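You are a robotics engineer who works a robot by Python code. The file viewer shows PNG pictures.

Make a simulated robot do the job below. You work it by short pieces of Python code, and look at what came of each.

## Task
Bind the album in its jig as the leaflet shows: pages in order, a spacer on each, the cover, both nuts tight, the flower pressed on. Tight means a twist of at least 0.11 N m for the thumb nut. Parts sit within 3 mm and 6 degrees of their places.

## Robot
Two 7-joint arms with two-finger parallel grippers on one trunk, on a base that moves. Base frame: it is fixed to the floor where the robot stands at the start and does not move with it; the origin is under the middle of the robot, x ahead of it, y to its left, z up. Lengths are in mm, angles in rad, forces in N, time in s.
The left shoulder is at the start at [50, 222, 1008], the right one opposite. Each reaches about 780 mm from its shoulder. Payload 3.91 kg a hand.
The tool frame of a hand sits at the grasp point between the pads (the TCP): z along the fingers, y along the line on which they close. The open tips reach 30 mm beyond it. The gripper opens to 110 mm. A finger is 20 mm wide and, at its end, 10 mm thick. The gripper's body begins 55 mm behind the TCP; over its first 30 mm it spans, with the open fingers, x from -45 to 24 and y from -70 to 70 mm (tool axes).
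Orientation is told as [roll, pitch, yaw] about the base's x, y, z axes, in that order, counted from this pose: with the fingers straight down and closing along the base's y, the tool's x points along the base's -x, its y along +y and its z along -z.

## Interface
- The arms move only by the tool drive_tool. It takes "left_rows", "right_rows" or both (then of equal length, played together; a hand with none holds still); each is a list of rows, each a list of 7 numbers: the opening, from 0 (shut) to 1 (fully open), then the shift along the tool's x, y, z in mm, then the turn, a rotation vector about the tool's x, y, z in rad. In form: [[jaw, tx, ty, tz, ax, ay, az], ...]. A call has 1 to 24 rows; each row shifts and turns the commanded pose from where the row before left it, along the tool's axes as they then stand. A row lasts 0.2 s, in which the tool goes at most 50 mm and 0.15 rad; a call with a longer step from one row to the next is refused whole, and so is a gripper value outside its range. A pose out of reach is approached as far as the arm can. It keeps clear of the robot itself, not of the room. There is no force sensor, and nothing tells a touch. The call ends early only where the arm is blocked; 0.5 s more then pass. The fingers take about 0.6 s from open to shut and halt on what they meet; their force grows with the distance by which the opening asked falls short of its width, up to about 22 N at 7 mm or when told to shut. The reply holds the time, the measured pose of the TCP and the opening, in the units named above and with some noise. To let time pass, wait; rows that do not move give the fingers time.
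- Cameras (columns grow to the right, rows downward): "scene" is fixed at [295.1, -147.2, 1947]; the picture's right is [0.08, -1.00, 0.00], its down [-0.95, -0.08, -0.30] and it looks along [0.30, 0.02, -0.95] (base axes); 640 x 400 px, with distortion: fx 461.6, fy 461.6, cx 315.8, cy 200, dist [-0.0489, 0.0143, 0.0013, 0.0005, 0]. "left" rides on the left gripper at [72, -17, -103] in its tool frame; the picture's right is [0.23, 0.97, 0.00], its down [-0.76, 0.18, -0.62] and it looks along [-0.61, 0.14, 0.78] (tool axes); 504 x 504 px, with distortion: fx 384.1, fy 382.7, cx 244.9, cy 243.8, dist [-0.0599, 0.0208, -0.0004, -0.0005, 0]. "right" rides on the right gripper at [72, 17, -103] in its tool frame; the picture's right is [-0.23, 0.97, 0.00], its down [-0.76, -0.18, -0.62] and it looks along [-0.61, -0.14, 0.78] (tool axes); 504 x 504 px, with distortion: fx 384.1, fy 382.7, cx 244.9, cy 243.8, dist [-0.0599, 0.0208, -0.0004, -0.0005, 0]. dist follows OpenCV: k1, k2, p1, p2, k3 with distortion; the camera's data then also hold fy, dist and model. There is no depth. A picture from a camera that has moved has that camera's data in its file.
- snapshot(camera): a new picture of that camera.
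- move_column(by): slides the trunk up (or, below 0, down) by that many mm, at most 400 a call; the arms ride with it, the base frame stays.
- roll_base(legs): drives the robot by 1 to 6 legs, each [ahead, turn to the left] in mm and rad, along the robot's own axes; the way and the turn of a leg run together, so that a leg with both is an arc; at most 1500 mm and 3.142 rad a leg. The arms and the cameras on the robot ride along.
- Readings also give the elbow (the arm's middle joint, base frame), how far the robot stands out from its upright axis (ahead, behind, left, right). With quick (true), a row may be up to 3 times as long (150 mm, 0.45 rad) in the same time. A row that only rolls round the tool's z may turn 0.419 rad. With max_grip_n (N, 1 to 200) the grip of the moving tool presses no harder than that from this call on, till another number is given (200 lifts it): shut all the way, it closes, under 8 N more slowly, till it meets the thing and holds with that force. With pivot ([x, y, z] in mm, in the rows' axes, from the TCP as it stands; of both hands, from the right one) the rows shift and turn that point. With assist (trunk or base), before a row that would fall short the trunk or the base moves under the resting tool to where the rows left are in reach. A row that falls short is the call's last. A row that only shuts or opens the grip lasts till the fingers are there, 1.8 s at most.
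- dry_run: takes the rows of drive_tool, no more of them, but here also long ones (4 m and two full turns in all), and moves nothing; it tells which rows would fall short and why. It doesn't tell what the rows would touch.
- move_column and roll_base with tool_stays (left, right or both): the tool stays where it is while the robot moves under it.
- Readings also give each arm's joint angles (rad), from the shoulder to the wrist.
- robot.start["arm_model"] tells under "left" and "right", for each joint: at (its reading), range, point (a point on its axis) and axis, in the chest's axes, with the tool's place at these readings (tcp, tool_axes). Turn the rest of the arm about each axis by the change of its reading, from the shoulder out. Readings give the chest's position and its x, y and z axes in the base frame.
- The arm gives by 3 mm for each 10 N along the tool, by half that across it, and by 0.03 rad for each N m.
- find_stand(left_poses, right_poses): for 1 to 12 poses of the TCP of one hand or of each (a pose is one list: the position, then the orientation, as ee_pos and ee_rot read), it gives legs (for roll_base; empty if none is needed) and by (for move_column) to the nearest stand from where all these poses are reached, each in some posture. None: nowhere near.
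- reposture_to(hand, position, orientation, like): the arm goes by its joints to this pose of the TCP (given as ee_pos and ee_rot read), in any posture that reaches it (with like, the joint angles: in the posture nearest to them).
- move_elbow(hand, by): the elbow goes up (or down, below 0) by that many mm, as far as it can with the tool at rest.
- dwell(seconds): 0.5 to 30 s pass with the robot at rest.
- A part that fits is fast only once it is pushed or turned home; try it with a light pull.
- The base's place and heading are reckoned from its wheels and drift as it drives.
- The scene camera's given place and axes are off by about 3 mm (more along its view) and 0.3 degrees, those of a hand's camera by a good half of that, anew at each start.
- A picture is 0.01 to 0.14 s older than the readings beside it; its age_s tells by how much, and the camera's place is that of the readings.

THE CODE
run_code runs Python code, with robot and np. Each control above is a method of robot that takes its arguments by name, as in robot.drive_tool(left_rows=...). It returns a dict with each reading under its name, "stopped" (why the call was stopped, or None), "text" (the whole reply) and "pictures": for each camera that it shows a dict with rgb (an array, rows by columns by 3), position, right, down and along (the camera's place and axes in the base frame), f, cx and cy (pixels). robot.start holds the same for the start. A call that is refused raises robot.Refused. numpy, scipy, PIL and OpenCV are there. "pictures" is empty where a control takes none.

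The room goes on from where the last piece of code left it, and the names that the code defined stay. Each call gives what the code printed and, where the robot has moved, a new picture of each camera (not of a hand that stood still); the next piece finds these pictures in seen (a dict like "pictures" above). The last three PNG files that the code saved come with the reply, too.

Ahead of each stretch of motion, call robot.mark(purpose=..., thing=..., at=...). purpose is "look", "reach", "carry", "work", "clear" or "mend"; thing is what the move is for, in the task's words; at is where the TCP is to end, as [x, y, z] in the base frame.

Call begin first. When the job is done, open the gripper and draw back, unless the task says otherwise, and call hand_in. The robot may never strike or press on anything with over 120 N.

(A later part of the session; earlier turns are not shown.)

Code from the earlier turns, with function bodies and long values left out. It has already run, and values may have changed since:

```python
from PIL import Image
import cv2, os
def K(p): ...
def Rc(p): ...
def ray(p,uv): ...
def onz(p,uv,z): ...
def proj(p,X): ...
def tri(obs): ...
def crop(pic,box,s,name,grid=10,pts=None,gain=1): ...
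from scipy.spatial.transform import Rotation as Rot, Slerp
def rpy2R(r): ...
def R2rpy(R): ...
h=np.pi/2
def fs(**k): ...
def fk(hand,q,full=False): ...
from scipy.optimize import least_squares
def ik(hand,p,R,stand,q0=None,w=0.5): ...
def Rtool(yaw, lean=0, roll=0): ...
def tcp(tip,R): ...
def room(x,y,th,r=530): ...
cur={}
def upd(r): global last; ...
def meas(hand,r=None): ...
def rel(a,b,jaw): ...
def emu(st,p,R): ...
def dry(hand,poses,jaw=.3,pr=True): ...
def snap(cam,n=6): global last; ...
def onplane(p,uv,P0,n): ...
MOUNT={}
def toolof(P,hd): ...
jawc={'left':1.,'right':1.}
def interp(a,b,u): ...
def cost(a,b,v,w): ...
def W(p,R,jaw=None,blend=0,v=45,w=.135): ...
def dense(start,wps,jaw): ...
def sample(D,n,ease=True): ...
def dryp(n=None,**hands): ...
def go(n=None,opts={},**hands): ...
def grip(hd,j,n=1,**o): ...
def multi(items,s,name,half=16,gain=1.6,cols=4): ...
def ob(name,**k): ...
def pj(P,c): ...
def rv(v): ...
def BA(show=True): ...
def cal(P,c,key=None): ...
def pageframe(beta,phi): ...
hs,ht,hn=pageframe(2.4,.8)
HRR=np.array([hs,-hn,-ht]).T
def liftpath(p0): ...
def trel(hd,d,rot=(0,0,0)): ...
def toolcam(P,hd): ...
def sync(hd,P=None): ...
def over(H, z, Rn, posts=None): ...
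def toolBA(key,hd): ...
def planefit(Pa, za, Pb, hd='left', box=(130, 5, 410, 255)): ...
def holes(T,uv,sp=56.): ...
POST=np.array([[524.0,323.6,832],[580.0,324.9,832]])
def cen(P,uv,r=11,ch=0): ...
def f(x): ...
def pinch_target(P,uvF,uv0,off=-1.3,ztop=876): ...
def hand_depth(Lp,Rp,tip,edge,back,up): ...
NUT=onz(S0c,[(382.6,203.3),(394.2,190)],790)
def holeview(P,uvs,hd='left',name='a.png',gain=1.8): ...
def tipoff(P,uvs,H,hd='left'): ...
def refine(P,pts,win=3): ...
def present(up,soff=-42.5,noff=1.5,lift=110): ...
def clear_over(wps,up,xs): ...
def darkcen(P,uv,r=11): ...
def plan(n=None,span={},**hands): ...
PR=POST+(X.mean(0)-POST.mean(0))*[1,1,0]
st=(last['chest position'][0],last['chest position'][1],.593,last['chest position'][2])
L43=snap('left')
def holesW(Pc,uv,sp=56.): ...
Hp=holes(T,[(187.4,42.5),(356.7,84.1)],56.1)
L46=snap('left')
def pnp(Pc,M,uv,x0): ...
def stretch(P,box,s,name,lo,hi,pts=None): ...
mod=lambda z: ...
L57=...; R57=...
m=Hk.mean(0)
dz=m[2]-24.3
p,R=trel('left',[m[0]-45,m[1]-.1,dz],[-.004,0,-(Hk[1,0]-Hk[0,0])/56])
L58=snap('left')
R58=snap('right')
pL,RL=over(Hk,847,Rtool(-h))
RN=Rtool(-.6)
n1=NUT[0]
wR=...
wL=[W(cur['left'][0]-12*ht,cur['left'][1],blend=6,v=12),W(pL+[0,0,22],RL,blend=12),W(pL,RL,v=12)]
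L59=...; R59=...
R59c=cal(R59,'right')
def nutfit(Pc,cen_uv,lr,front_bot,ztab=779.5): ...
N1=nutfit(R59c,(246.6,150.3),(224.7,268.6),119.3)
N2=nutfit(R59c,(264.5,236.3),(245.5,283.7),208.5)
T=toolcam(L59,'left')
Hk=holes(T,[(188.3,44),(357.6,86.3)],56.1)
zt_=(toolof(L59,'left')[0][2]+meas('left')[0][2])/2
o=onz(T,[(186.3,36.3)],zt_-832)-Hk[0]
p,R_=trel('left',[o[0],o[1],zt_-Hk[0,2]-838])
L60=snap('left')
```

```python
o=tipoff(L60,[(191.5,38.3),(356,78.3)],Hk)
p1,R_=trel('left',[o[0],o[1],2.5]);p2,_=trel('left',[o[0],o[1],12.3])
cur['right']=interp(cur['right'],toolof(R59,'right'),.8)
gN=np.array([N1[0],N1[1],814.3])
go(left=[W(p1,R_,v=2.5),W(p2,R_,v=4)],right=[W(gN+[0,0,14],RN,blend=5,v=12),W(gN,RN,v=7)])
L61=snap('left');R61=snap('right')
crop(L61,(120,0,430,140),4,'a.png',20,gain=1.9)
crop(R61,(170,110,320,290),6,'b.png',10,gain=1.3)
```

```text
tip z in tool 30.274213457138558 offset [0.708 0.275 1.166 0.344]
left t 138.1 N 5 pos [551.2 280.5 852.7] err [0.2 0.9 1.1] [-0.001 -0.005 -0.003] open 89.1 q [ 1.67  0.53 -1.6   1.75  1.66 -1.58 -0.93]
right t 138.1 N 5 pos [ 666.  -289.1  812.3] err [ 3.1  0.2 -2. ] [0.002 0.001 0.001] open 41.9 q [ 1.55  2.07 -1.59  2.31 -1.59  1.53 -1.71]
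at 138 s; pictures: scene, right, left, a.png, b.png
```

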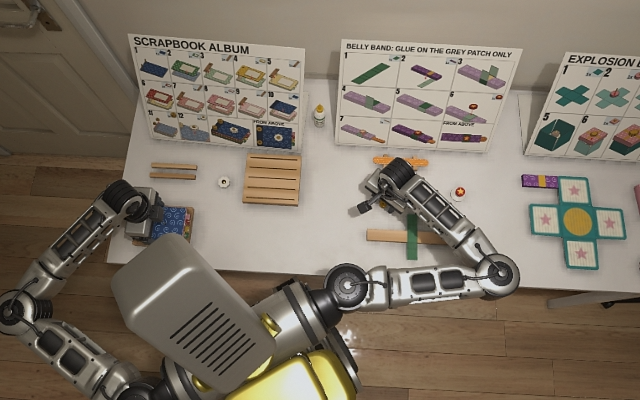

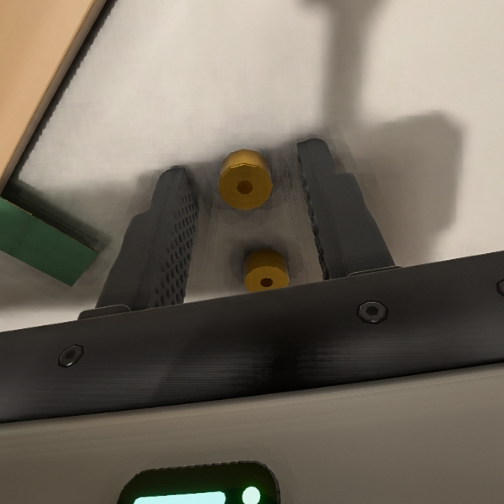

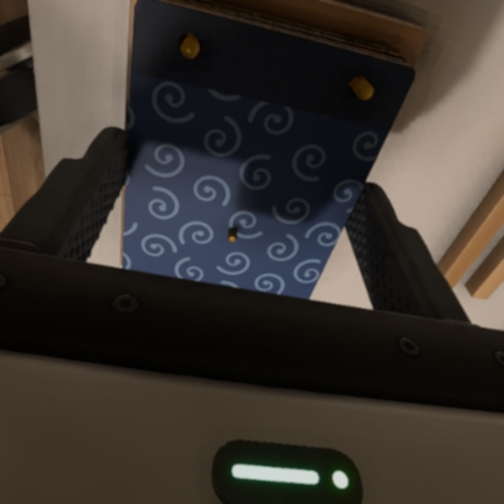

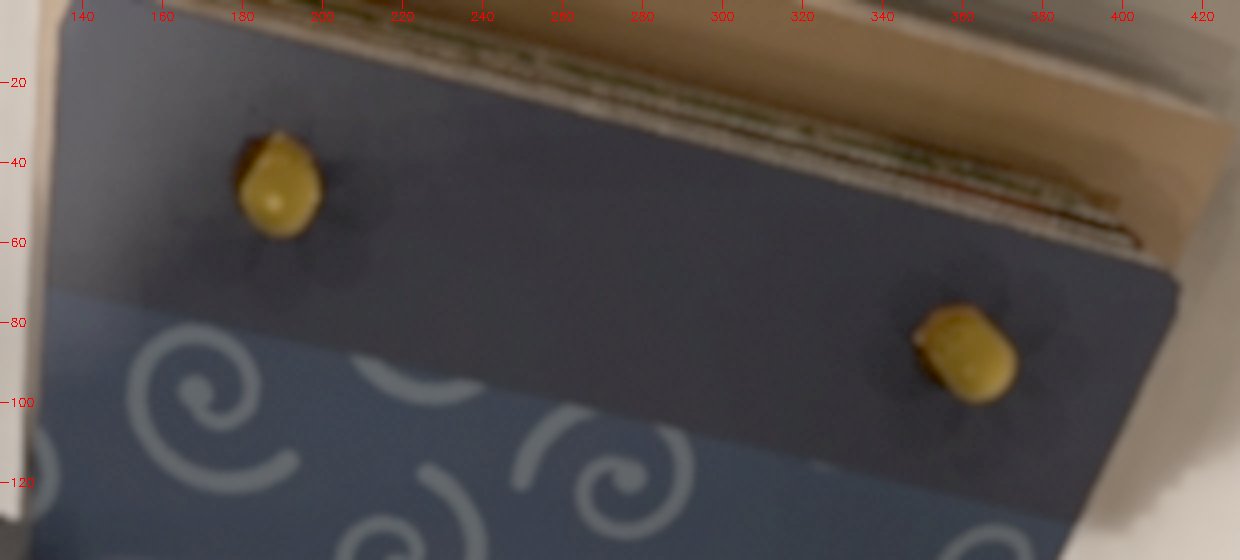

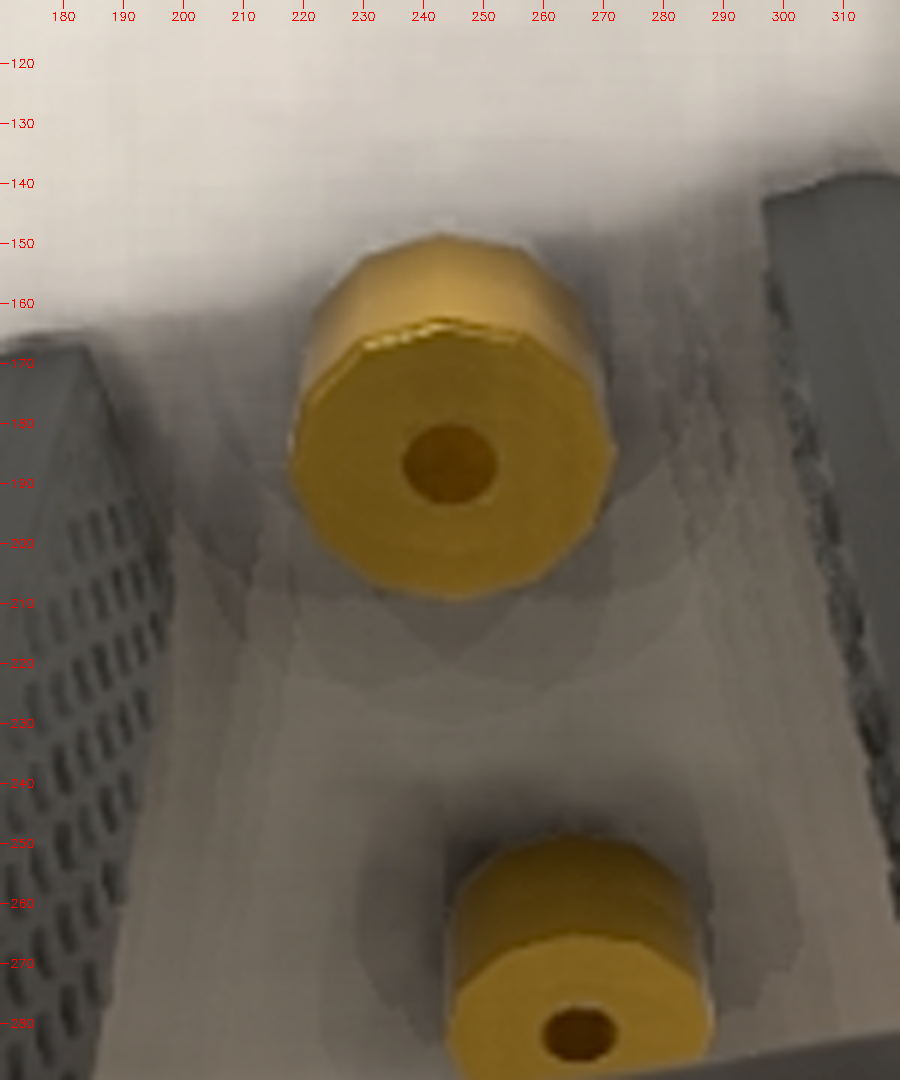

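```python
TR=toolcam(R61,'right');a=toolof(R61,'right');print(a[0])
N1b=nutfit(cal(R61,'right'),(244.6,186.8),(217.6,272),148.3);print(N1b)
c=(np.array([N1b[0],N1b[1],791.5])-a[0])@a[1];print(c)
print('top by width',holes(TR,[(217.6,184.7),(272,185)],20))
pr_,Rr2=trel('right',[c[0],c[1],c[2]-23])
p,R_=trel('left',[0,.5,2.3])
go(left=[W(p,R_,v=3)],right=[W(pr_,Rr2,v=4)])
robot.mark(purpose='clear',thing='cover',at=list(p+[0,0,50]))
r=upd(robot.drive_tool(left_rows=[[1,0,0,0,0,0,0]],right_rows=[[0,0,0,0,0,0,0]]));jawc['left']=1;jawc['right']=0;print(r['left_opening'],r['right_opening'],r['right_ee_pos'],r['left_ee_pos'])
L62=snap('left');R62=snap('right')
crop(L62,(100,0,450,300),3,'a.png',20,gain=1.6)
crop(R62,(170,110,320,290),6,'b.png',10,gain=1.3)
```

```text
[ 664.391 -290.184  812.65 ]
[ 663.885 -289.668   10.012   11.484]
[ 0.705  0.099 21.15 ]
top by width [[ 3.654 -9.403 21.964]
 [-0.997 10.048 21.964]]
left t 138.7 N 1 pos [552.2 280.4 850.1] err [0.7 0.8 0.8] [ 0.001 -0.005 -0.003] open 89.1 q [ 1.68  0.53 -1.6   1.75  1.66 -1.58 -0.93]
right t 138.7 N 1 pos [ 663.6 -289.5  814.1] err [ 1.3 -0.7 -2. ] [ 0.     0.    -0.001] open 41.9 q [ 1.56  2.08 -1.58  2.32 -1.58  1.56 -1.7 ]
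110.0 19.1 [663.6, -289.6, 813.9] [552.5, 279.3, 851.0]
at 139 s; pictures: scene, right, left, a.png, b.png
```

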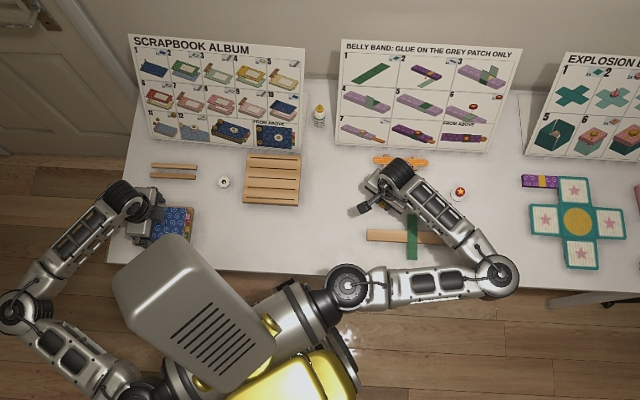

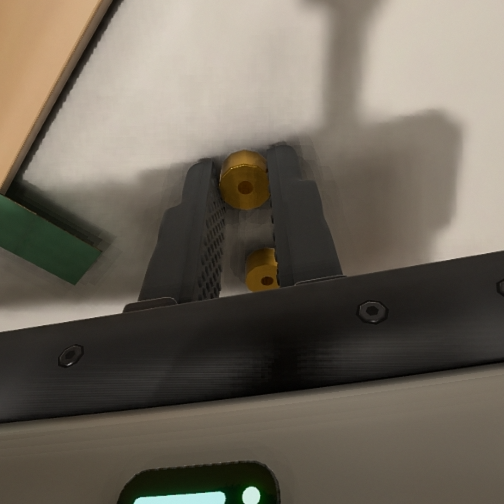

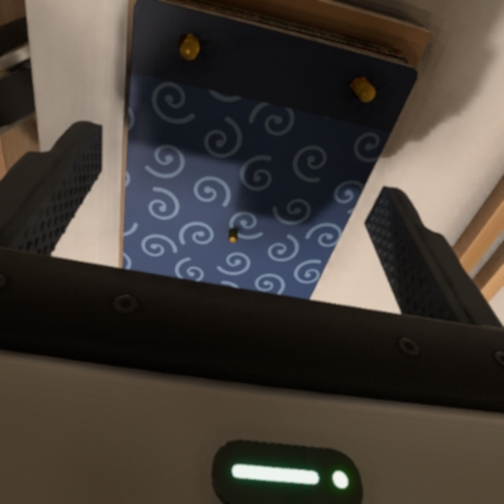

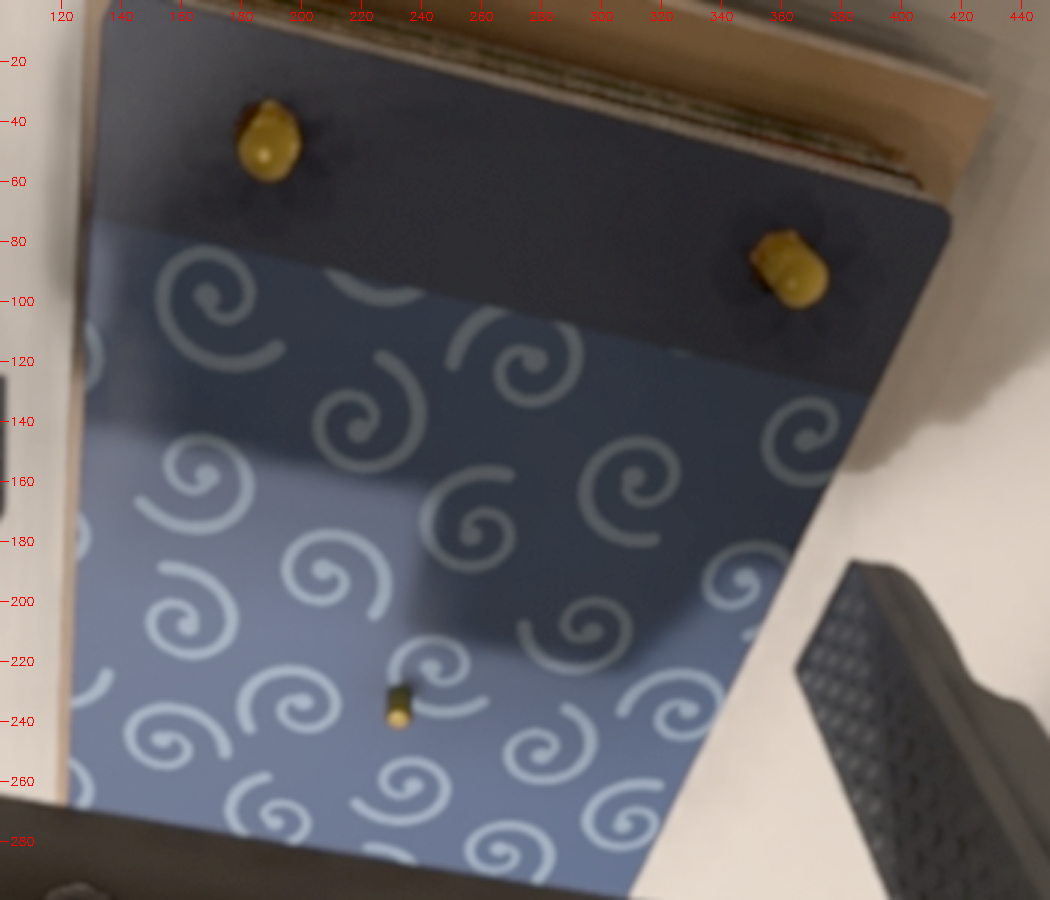

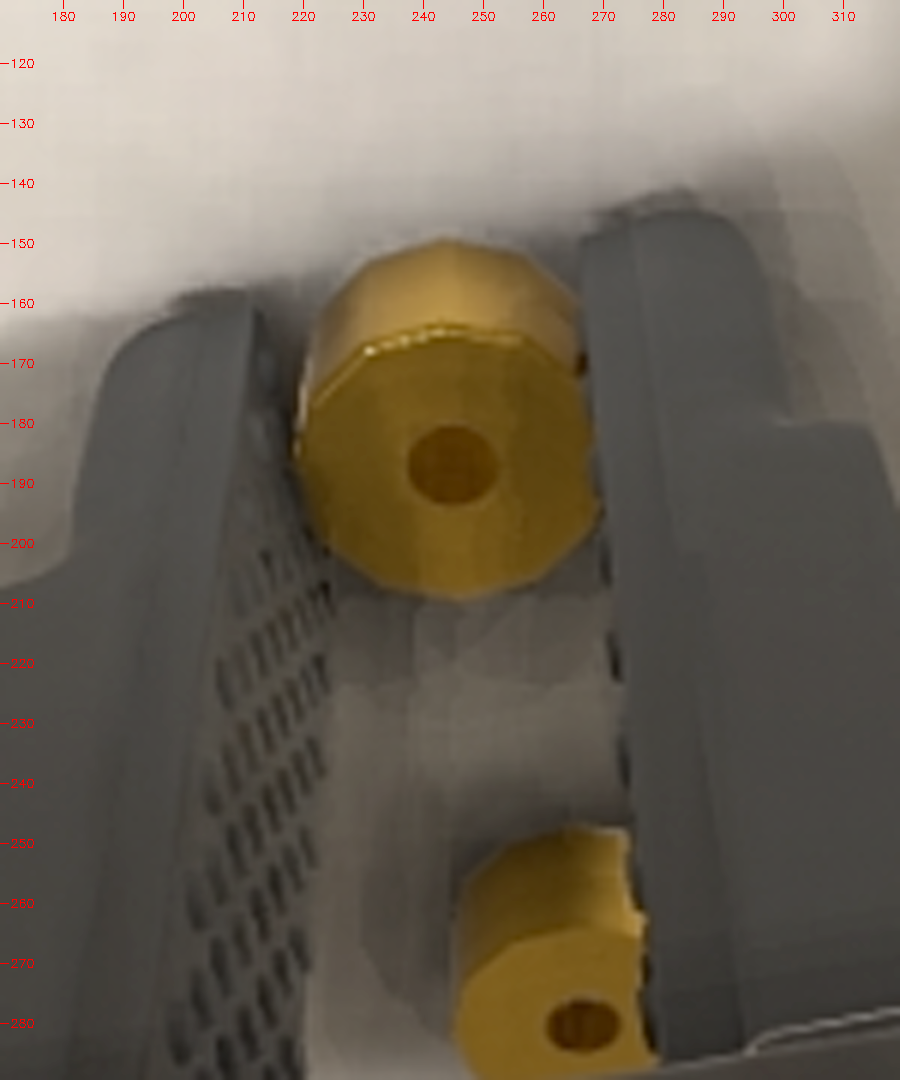

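```python
T=toolcam(L59,'left')
def track(Pa,Pb,pts,r=14,sr=6):
    ga,gb=[cv2.resize(P['rgb'][...,1].astype(np.float32),None,fx=4,fy=4,interpolation=cv2.INTER_CUBIC) for P in(Pa,Pb)]
    ga,gb=[np.log(g.clip(1)+5) for g in(ga,gb)];ga,gb=[g-cv2.GaussianBlur(g,(0,0),16) for g in(ga,gb)];out=[]
    for u,v in pts:
        U,V=int(u*4),int(v*4);t=ga[V-4*r:V+4*r,U-4*r:U+4*r];m=cv2.matchTemplate(gb[V-4*(r+sr):V+4*(r+sr),U-4*(r+sr):U+4*(r+sr)],t,cv2.TM_CCOEFF_NORMED)
        y,x=np.unravel_index(m.argmax(),m.shape);out.append((u+x/4-sr,v+y/4-sr))
    return np.array(out)
pts=np.array([(170,100),(276,118),(366,144),(221,139),(309,160),(166,160),(257,175),(209,193),(163,205),(294,208),(196,234),(156,245),(280,248),(325,234)])
for nm,P in (('L61',L61),('L62',L62)):
    B=track(L59,P,pts);A=onz(T,pts,Hk[0,2]);c0=Hk.mean(0)
    s=least_squares(lambda x:(proj(T,(A-c0)@rv(x[3:]).T+c0+x[:3])-B).ravel(),np.zeros(6));print(nm,s.x,np.abs(s.fun).max(),toolof(P,'left')[0])
print(Hk)
multi([(L62,(188,47)),(L62,(363,90)),(L61,(188,47)),(L61,(363,90))],12,'a.png',half=22,gain=2,cols=2)
stretch(L62,(270,0,440,110),7,'b.png',5,150)
```

```text
L61 [ 0. -0. -0. -0.  0. -0.] 1.4535146419802913e-09 [551.593 280.255 851.37 ]
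L62 [ 0.158  0.163 -1.434 -0.001  0.013  0.   ] 0.1693024182639533 [551.738 279.683 848.761]
[[ 44.8   -28.009  24.689]
 [ 44.873  28.091  24.689]]
at 139 s; pictures: a.png, b.png
```

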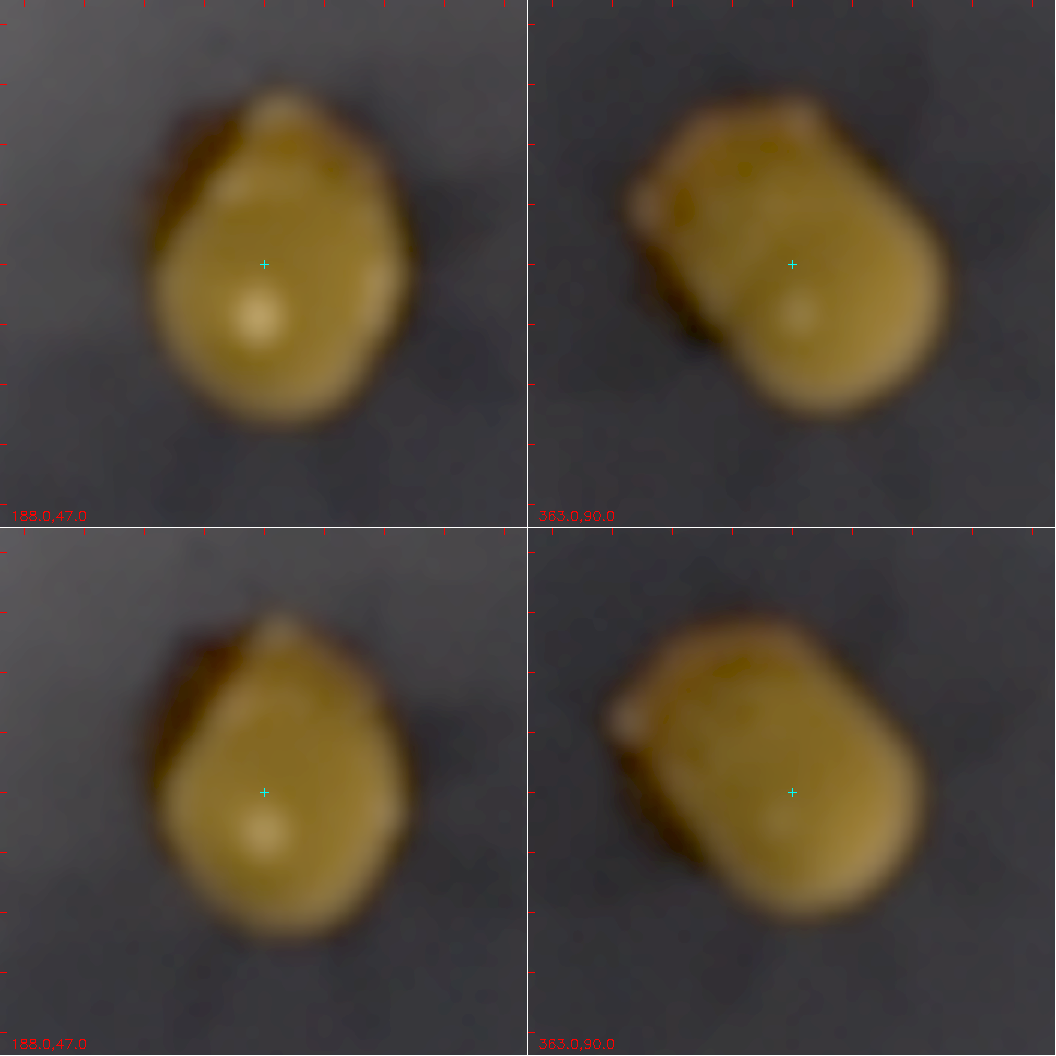

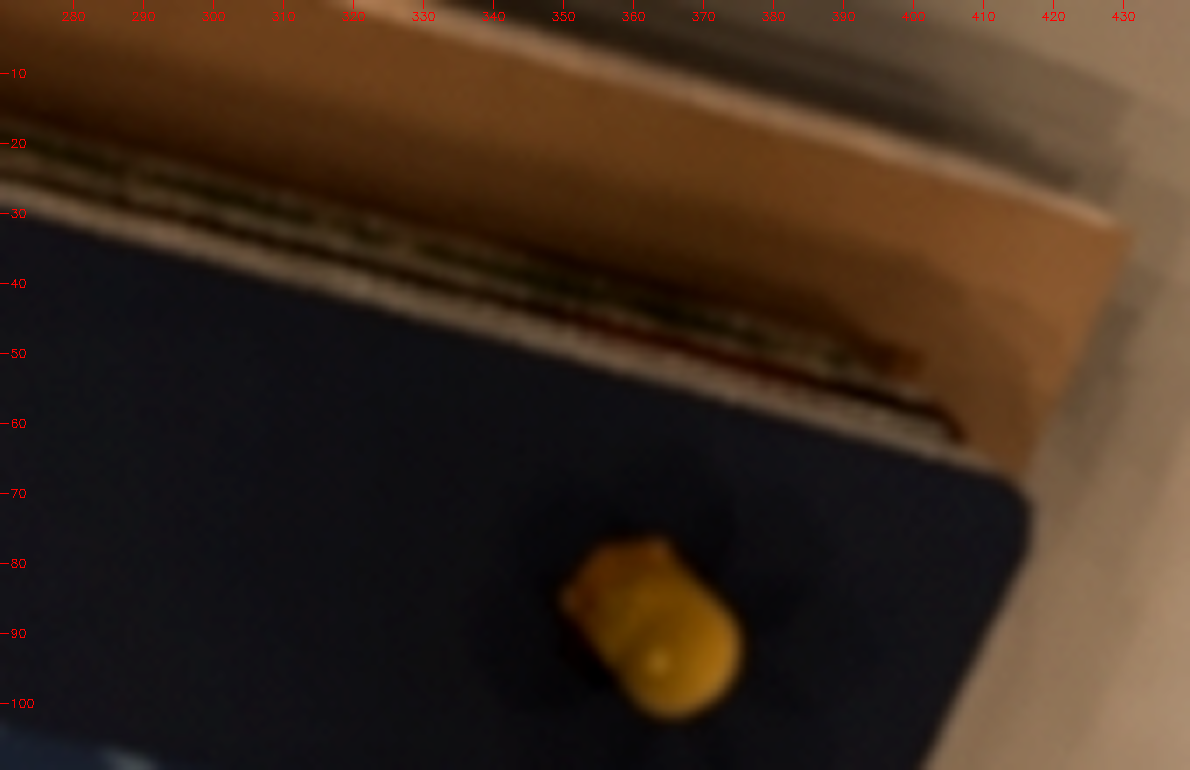

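```python
def circ(P,items,name,s=14,half=20,gain=2):
    multi([(P_,c) for P_,c,r in items],s,name,half=half,gain=gain,cols=2)
    im=np.array(Image.open(name))
    for i,(P_,c,r) in enumerate(items): cv2.circle(im,((i%2*2+1)*half*s,(i//2*2+1)*half*s),int(r*s),(0,255,255),1)
    Image.fromarray(im).save(name)
circ(None,[(L46,(182,47.8),9.7),(L46,(365,90.5),9.3),(L62,(188.7,50),10),(L62,(365.8,92.7),9.7)],'a.png')
T=toolcam(L43,'left');pts=np.array([(247.5,36),(326.5,56),(159.5,70.5),(280.5,72),(237,88),(310.5,105),(379,121.5),(195,103),(154,118),(268,118),(152,159.5),(149,195),(146,227),(346,198),(333,229)])
B=track(L43,L46,pts,r=12,sr=7);A=onz(T,pts,Hp[0,2]);c0=Hp.mean(0)
s=least_squares(lambda x:(proj(T,(A-c0)@rv(x[3:]).T+c0+x[:3])-B).ravel(),np.zeros(6),loss='soft_l1');print(Hp[0,2],s.x,np.abs(s.fun).max(),toolof(L46,'left')[0])
print(holes(T,[(182,47.8),(365,90.5)],56.1),holes(T,[(188.7,50),(365.8,92.7)],56.1))
for P in (L46,L62): print(R2rpy(toolof(P,'left')[1]))
```

```text
25.23903129940858 [ 0.818 -0.454  0.383  0.016  0.012 -0.   ] 4.225114724514526 [552.706 278.759 845.074]
[[ 45.554 -28.762  14.63 ]
 [ 46.391  27.331  14.63 ]] [[ 44.668 -27.067  17.817]
 [ 45.117  29.031  17.817]]
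[ 0.005 -0.004 -1.556]
[ 0.003  0.001 -1.552]
at 139 s; pictures: a.png
```

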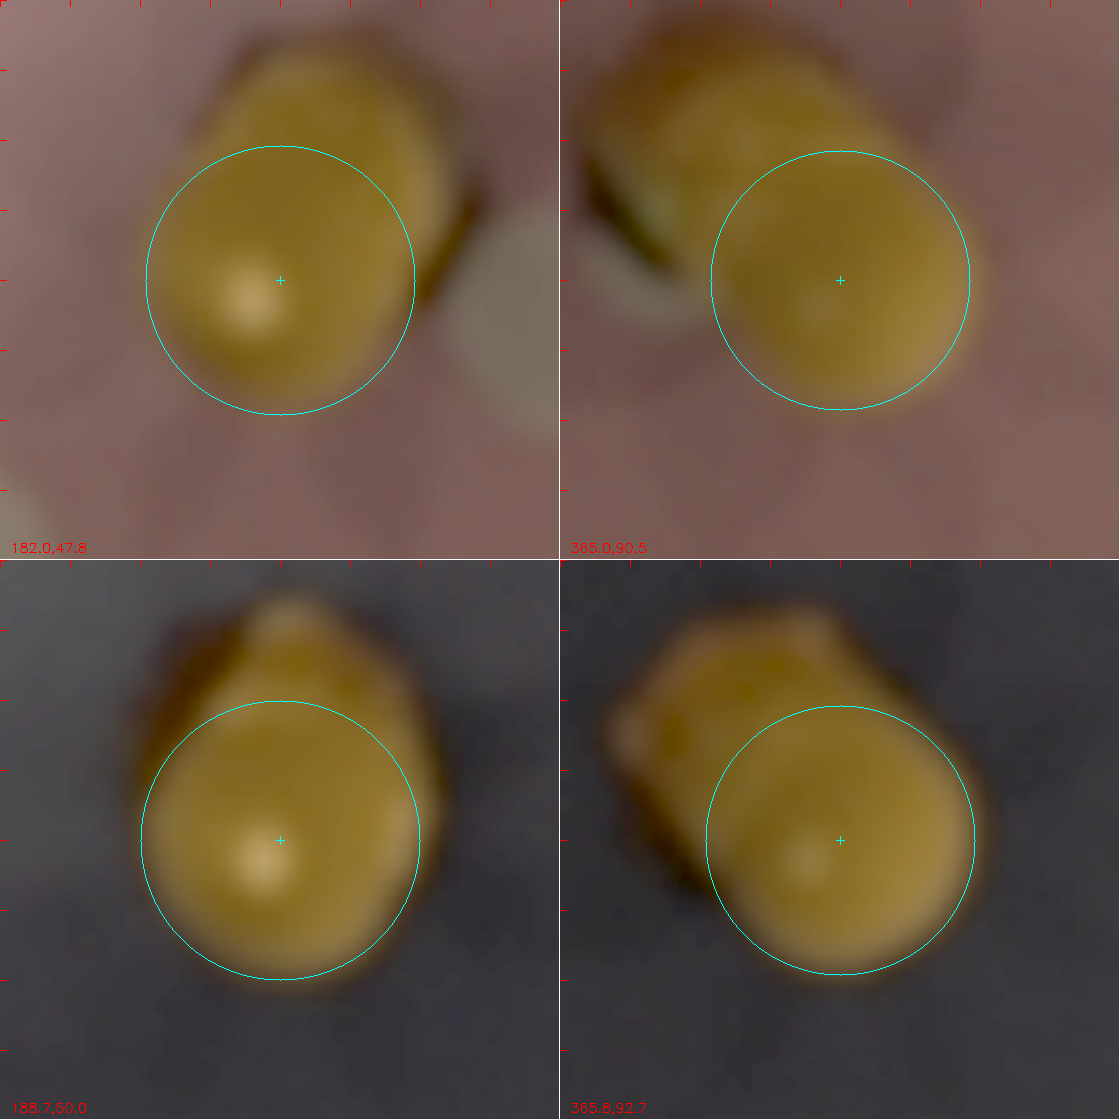

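```python
TR=toolcam(R62,'right')
for z in (22,22.7,23.4): print(z,onz(TR,[(245,187)],z),onz(TR,[(243.7,149.3)],z+11.8),onz(TR,[(244.8,209.5),(243.8,163.5)],z).ravel())
NT=onz(TR,[(245,187)],22.7)
Rn=Rtool(1.6)
def nutpose(post,zbot,R): return np.array([post[0],post[1],zbot])-R@(NT+[0,0,11.8])
pN=nutpose(PR[0],853,Rn);print(pN)
p0=cur['right'][0]
wR=[W(p0+[0,0,60],RN,blend=40,v=35),W([655,-60,900],Rtool(0.15),blend=120,w=.148),W([600,170,915],Rtool(.95),blend=80,w=.148),W(pN+[0,0,18],Rn,blend=16,w=.148),W(pN,Rn,v=12)]
LW=np.array([472,452,868.]);RLW=Rtool(-1.05,.68)
wL=[W(cur['left'][0]+[0,0,45],cur['left'][1],blend=25,v=30),W([505,400,905],Rtool(-1.3,.35),blend=40),W(LW,RLW)]
SPAN={'left':'early'}
rows,ends,N=plan(right=wR,left=wL);print([(q[0].round(0).tolist(),l[0].round(0).tolist()) for (q,j),(l,_) in zip(ends['right'],ends['left'])]);dryp(right=wR,left=wL)
Q=dict(L62);m,M=MOUNT['left'];Q['position']=LW+RLW@m;Q['right'],Q['down'],Q['along']=(RLW@M).T;print(Q['position'],proj(Q,np.r_[POST,POST+[0,0,30]]))
print(ik('right',pN,Rn,st,[1.6,-.3,-1.5,1.1,-1.5,1.6,-2.6]),ik('left',LW,RLW,st,last['left_joint angles']))
```

```text
22 [ 0.4    0.178 22.   ] [ 9.842  1.875 33.8  ] [-9.283 -2.152 22.     9.821  1.933 22.   ]
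22.7 [ 0.005  0.087 22.7  ] [ 9.53  1.8  34.5 ] [-9.733 -2.257 22.7    9.479  1.851 22.7  ]
23.4 [-0.391 -0.005 23.4  ] [ 9.218  1.725 35.2  ] [-10.183  -2.361  23.4     9.137   1.769  23.4  ]
[524.191 323.619 887.5  ]
[([662.0, -289.0, 833.0], [552.0, 280.0, 863.0]), ([662.0, -282.0, 866.0], [549.0, 286.0, 890.0]), ([661.0, -243.0, 881.0], [535.0, 321.0, 898.0]), ([659.0, -199.0, 886.0], [522.0, 357.0, 901.0]), ([658.0, -155.0, 890.0], [509.0, 388.0, 901.0]), ([655.0, -111.0, 894.0], [497.0, 411.0, 895.0]), ([650.0, -67.0, 898.0], [487.0, 428.0, 885.0]), ([644.0, -25.0, 902.0], [477.0, 444.0, 874.0]), ([636.0, 18.0, 905.0], [472.0, 452.0, 868.0]), ([626.0, 60.0, 908.0], [472.0, 452.0, 868.0]), ([616.0, 102.0, 911.0], [472.0, 452.0, 868.0]), ([605.0, 142.0, 912.0], [472.0, 452.0, 868.0]), ([591.0, 180.0, 913.0], [472.0, 452.0, 868.0]), ([576.0, 217.0, 912.0], [472.0, 452.0, 868.0]), ([560.0, 252.0, 910.0], [472.0, 452.0, 868.0]), ([543.0, 286.0, 908.0], [472.0, 452.0, 868.0]), ([526.0, 320.0, 904.0], [472.0, 452.0, 868.0]), ([524.0, 324.0, 893.0], [472.0, 452.0, 868.0]), ([524.0, 324.0, 888.0], [472.0, 452.0, 868.0])]
dry 19 every row is in reach
[397.345 548.383 902.817] [[190.643 219.328]
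 [252.427 240.161]
 [182.849 261.567]
 [246.93  278.157]]
(array([ 1.694, -0.279, -1.482,  0.969, -1.503,  1.682, -2.892]), np.float64(0.0009387389969301813)) (array([ 1.477,  1.121, -1.414,  1.485,  2.177, -1.446, -1.303]), np.float64(0.001456609529772069))
at 139 s; pictures: scene
```

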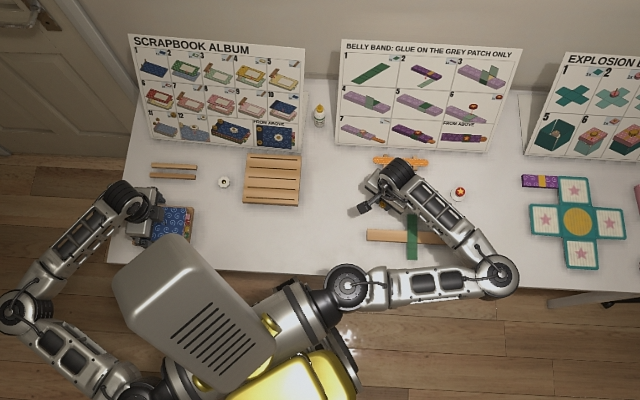

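```python
Rn=Rtool(1.55);pN=nutpose(PR[0],851,Rn)
wR=[W(p0+[0,0,60],RN,blend=40,v=35),W([655,-60,900],Rtool(0.15),blend=120,w=.148),W([600,170,915],Rtool(.95),blend=80,w=.148),W(pN+[0,0,18],Rn,blend=16,w=.148),W(pN,Rn,v=12)]
robot.mark(purpose='carry',thing='first nut',at=list(pN))
go(right=wR,left=wL);SPAN={}
R63=snap('right');L63=snap('left');print(toolof(R63,'right')[0]-pN)
crop(R63,(170,80,320,230),6,'a.png',10,gain=1.5,pts=proj(cal(R63,'right'),[PR[0]-[0,0,1],PR[0]-[0,0,6.5]]))
crop(L63,(150,180,290,290),7,'b.png',10,gain=1.5,pts=proj(cal(L63,'left'),POST-[0,0,1]))
```

```text
right t 143.4 N 19 pos [523.2 324.8 883.2] err [-1.   1.2 -2.3] [ 0.001 -0.001  0.004] open 19.1 q [ 1.68 -0.28 -1.48  0.97 -1.52  1.67 -2.84]
left t 143.4 N 19 pos [475.2 451.8 867.5] err [ 3.2 -0.2 -0.5] [0.002 0.    0.001] open 110.0 q [ 1.46  1.11 -1.39  1.48  2.16 -1.45 -1.3 ]
[-0.188  0.489 -2.781]
at 143 s; pictures: scene, right, left, a.png, b.png
```

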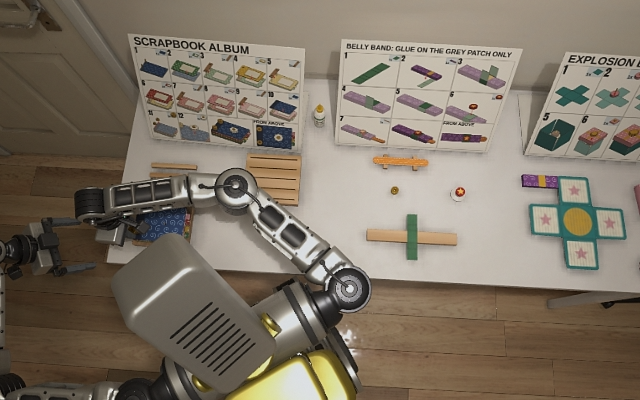

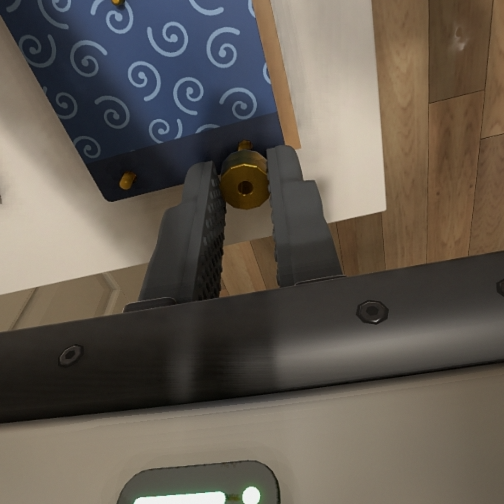

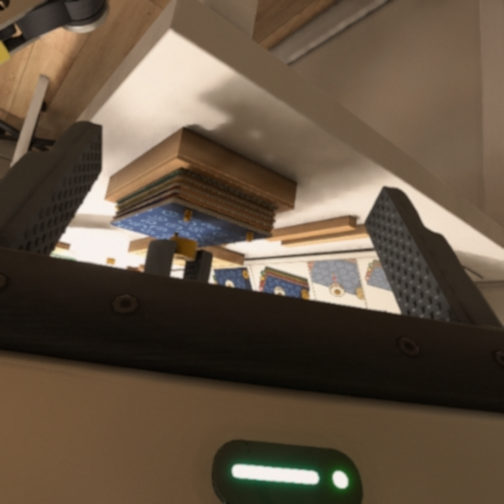

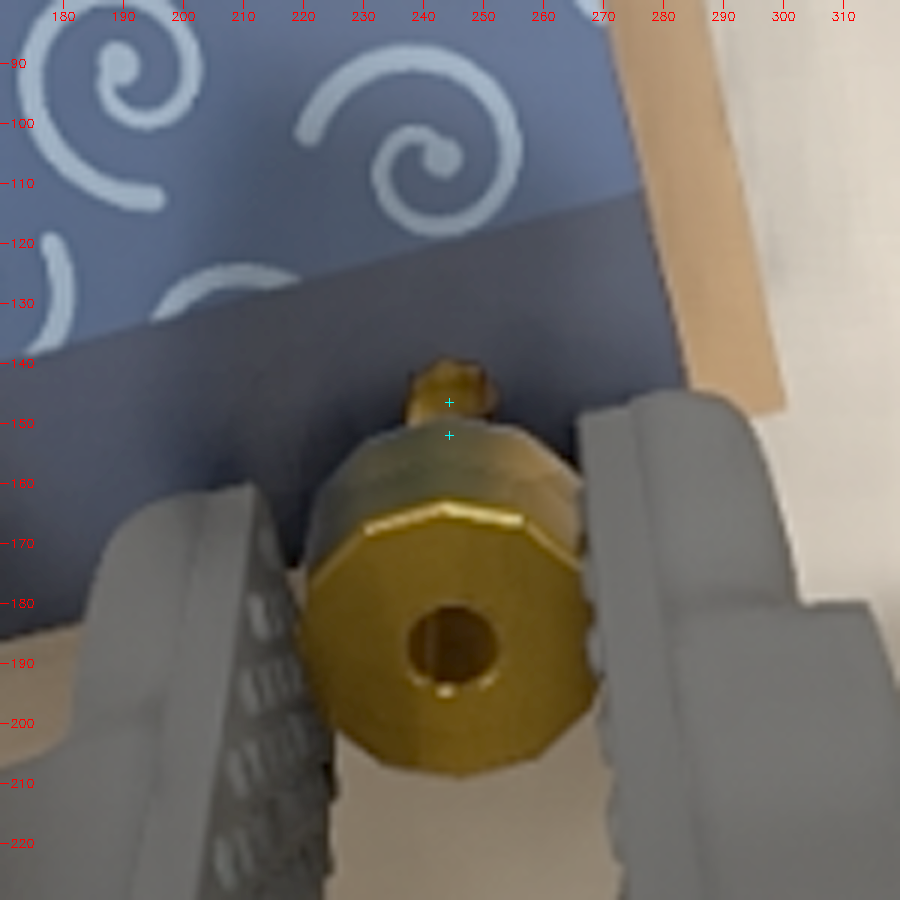

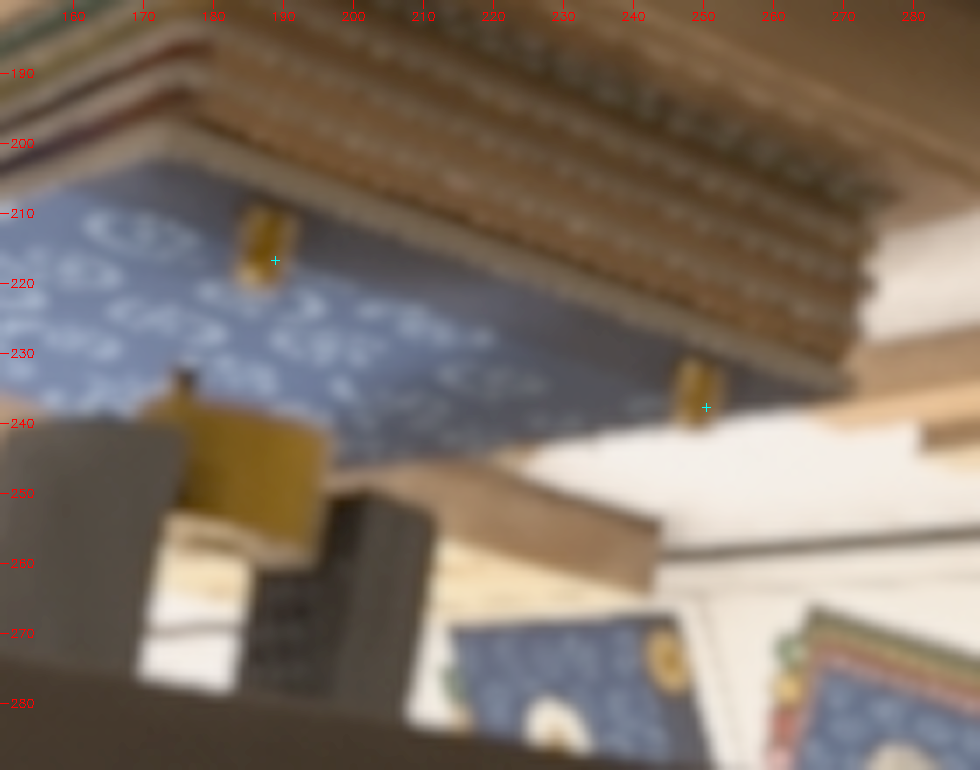

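```python
a=interp(toolof(R63,'right'),meas('right'),.4);cur['right']=(a[0],cur['right'][1])
p1=nutpose(PR[0],836,Rn);p2=nutpose(PR[0],828,Rn);print(p1-a[0])
go(right=[W(p1,Rn,v=7),W(p2,Rn,v=3)])
R64=snap('right');L64=snap('left');print(toolof(R64,'right')[0]-p2)
crop(R64,(170,100,320,230),6,'a.png',10,gain=1.5)
crop(L64,(140,180,280,290),7,'b.png',10,gain=1.5)
```

```text
[  0.51   -0.768 -12.411]
right t 144.9 N 6 pos [525.5 323.6 864.6] err [ 1.3 -0.   2.1] [0.001 0.001 0.002] open 19.1 q [ 1.64 -0.26 -1.51  1.   -1.53  1.64 -2.83]
[0.058 0.27  3.743]
at 145 s; pictures: scene, right, a.png, b.png
```

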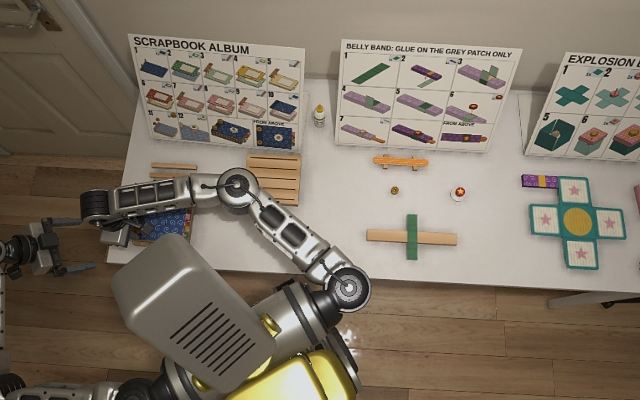

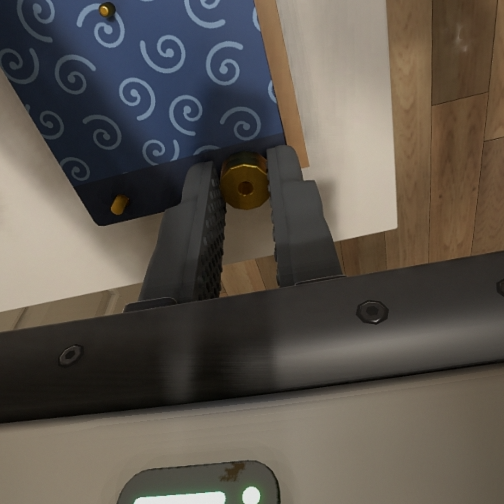

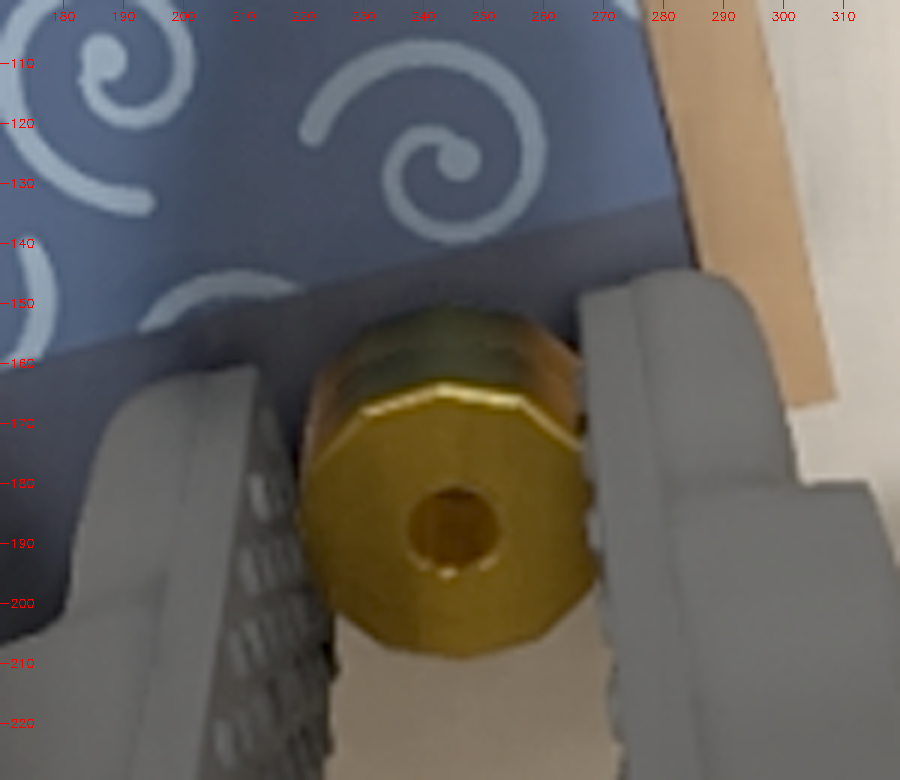

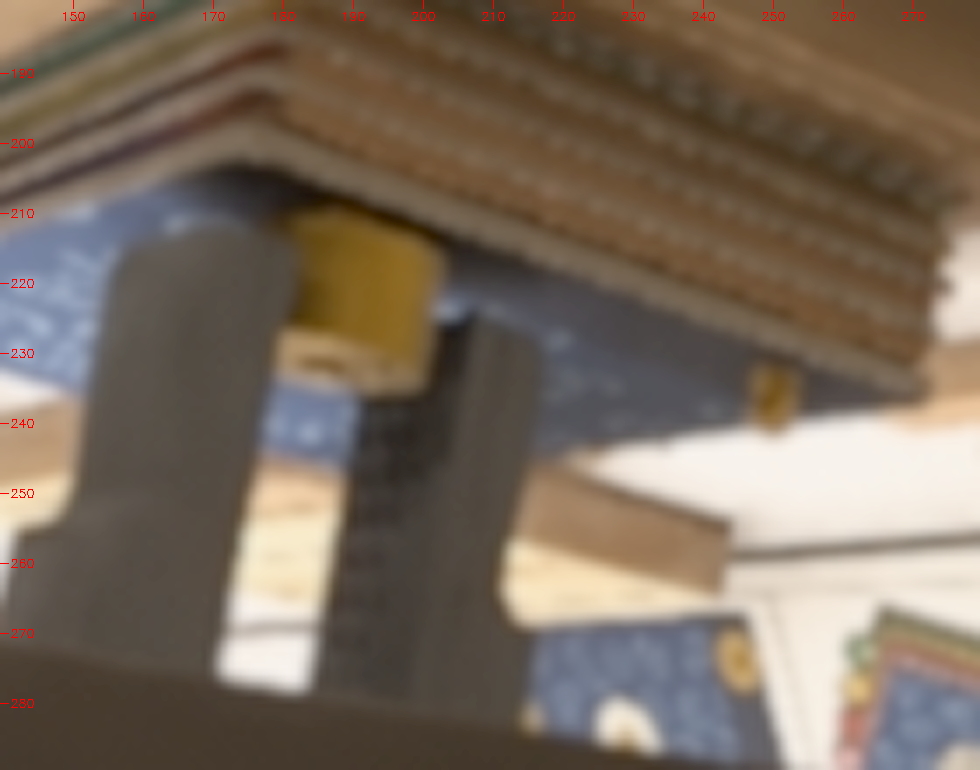

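```python
def roll(hd,ang,dz=0,step=.4,**o):
    n=int(np.ceil(abs(ang)/step)); rows=[[jawc[hd],0,0,dz/n,0,0,ang/n]]*n
    r=upd(robot.drive_tool(**{hd+'_rows':rows},**o)); cur[hd]=trel(hd,[0,0,dz],[0,0,ang])
    p,R=meas(hd);print(r['stopped'],'t',r['time'],p,'err',(p-cur[hd][0]).round(1),Rot.from_matrix(R@cur[hd][1].T).as_rotvec().round(3),'open',r[hd+'_opening'],'q7',r[hd+'_joint angles'][6])
    if r['stopped'] or 'short' in r['text']: print(r['text'])
    return r
robot.mark(purpose='work',thing='first nut',at=list(cur['right'][0]))
roll('right',2.0)
R65=snap('right');L65=snap('left');print(toolof(R65,'right')[0])
crop(R65,(170,100,320,230),6,'a.png',10,gain=1.5)
crop(L65,(140,180,280,290),7,'b.png',10,gain=1.5)
```

```text
None t 146.4 [525.2 323.9 864.4] err [1.  0.3 1.9] [ 0.004  0.    -0.   ] open 19.1 q7 -0.829
[523.568 324.269 865.383]
at 146 s; pictures: scene, right, a.png, b.png
```

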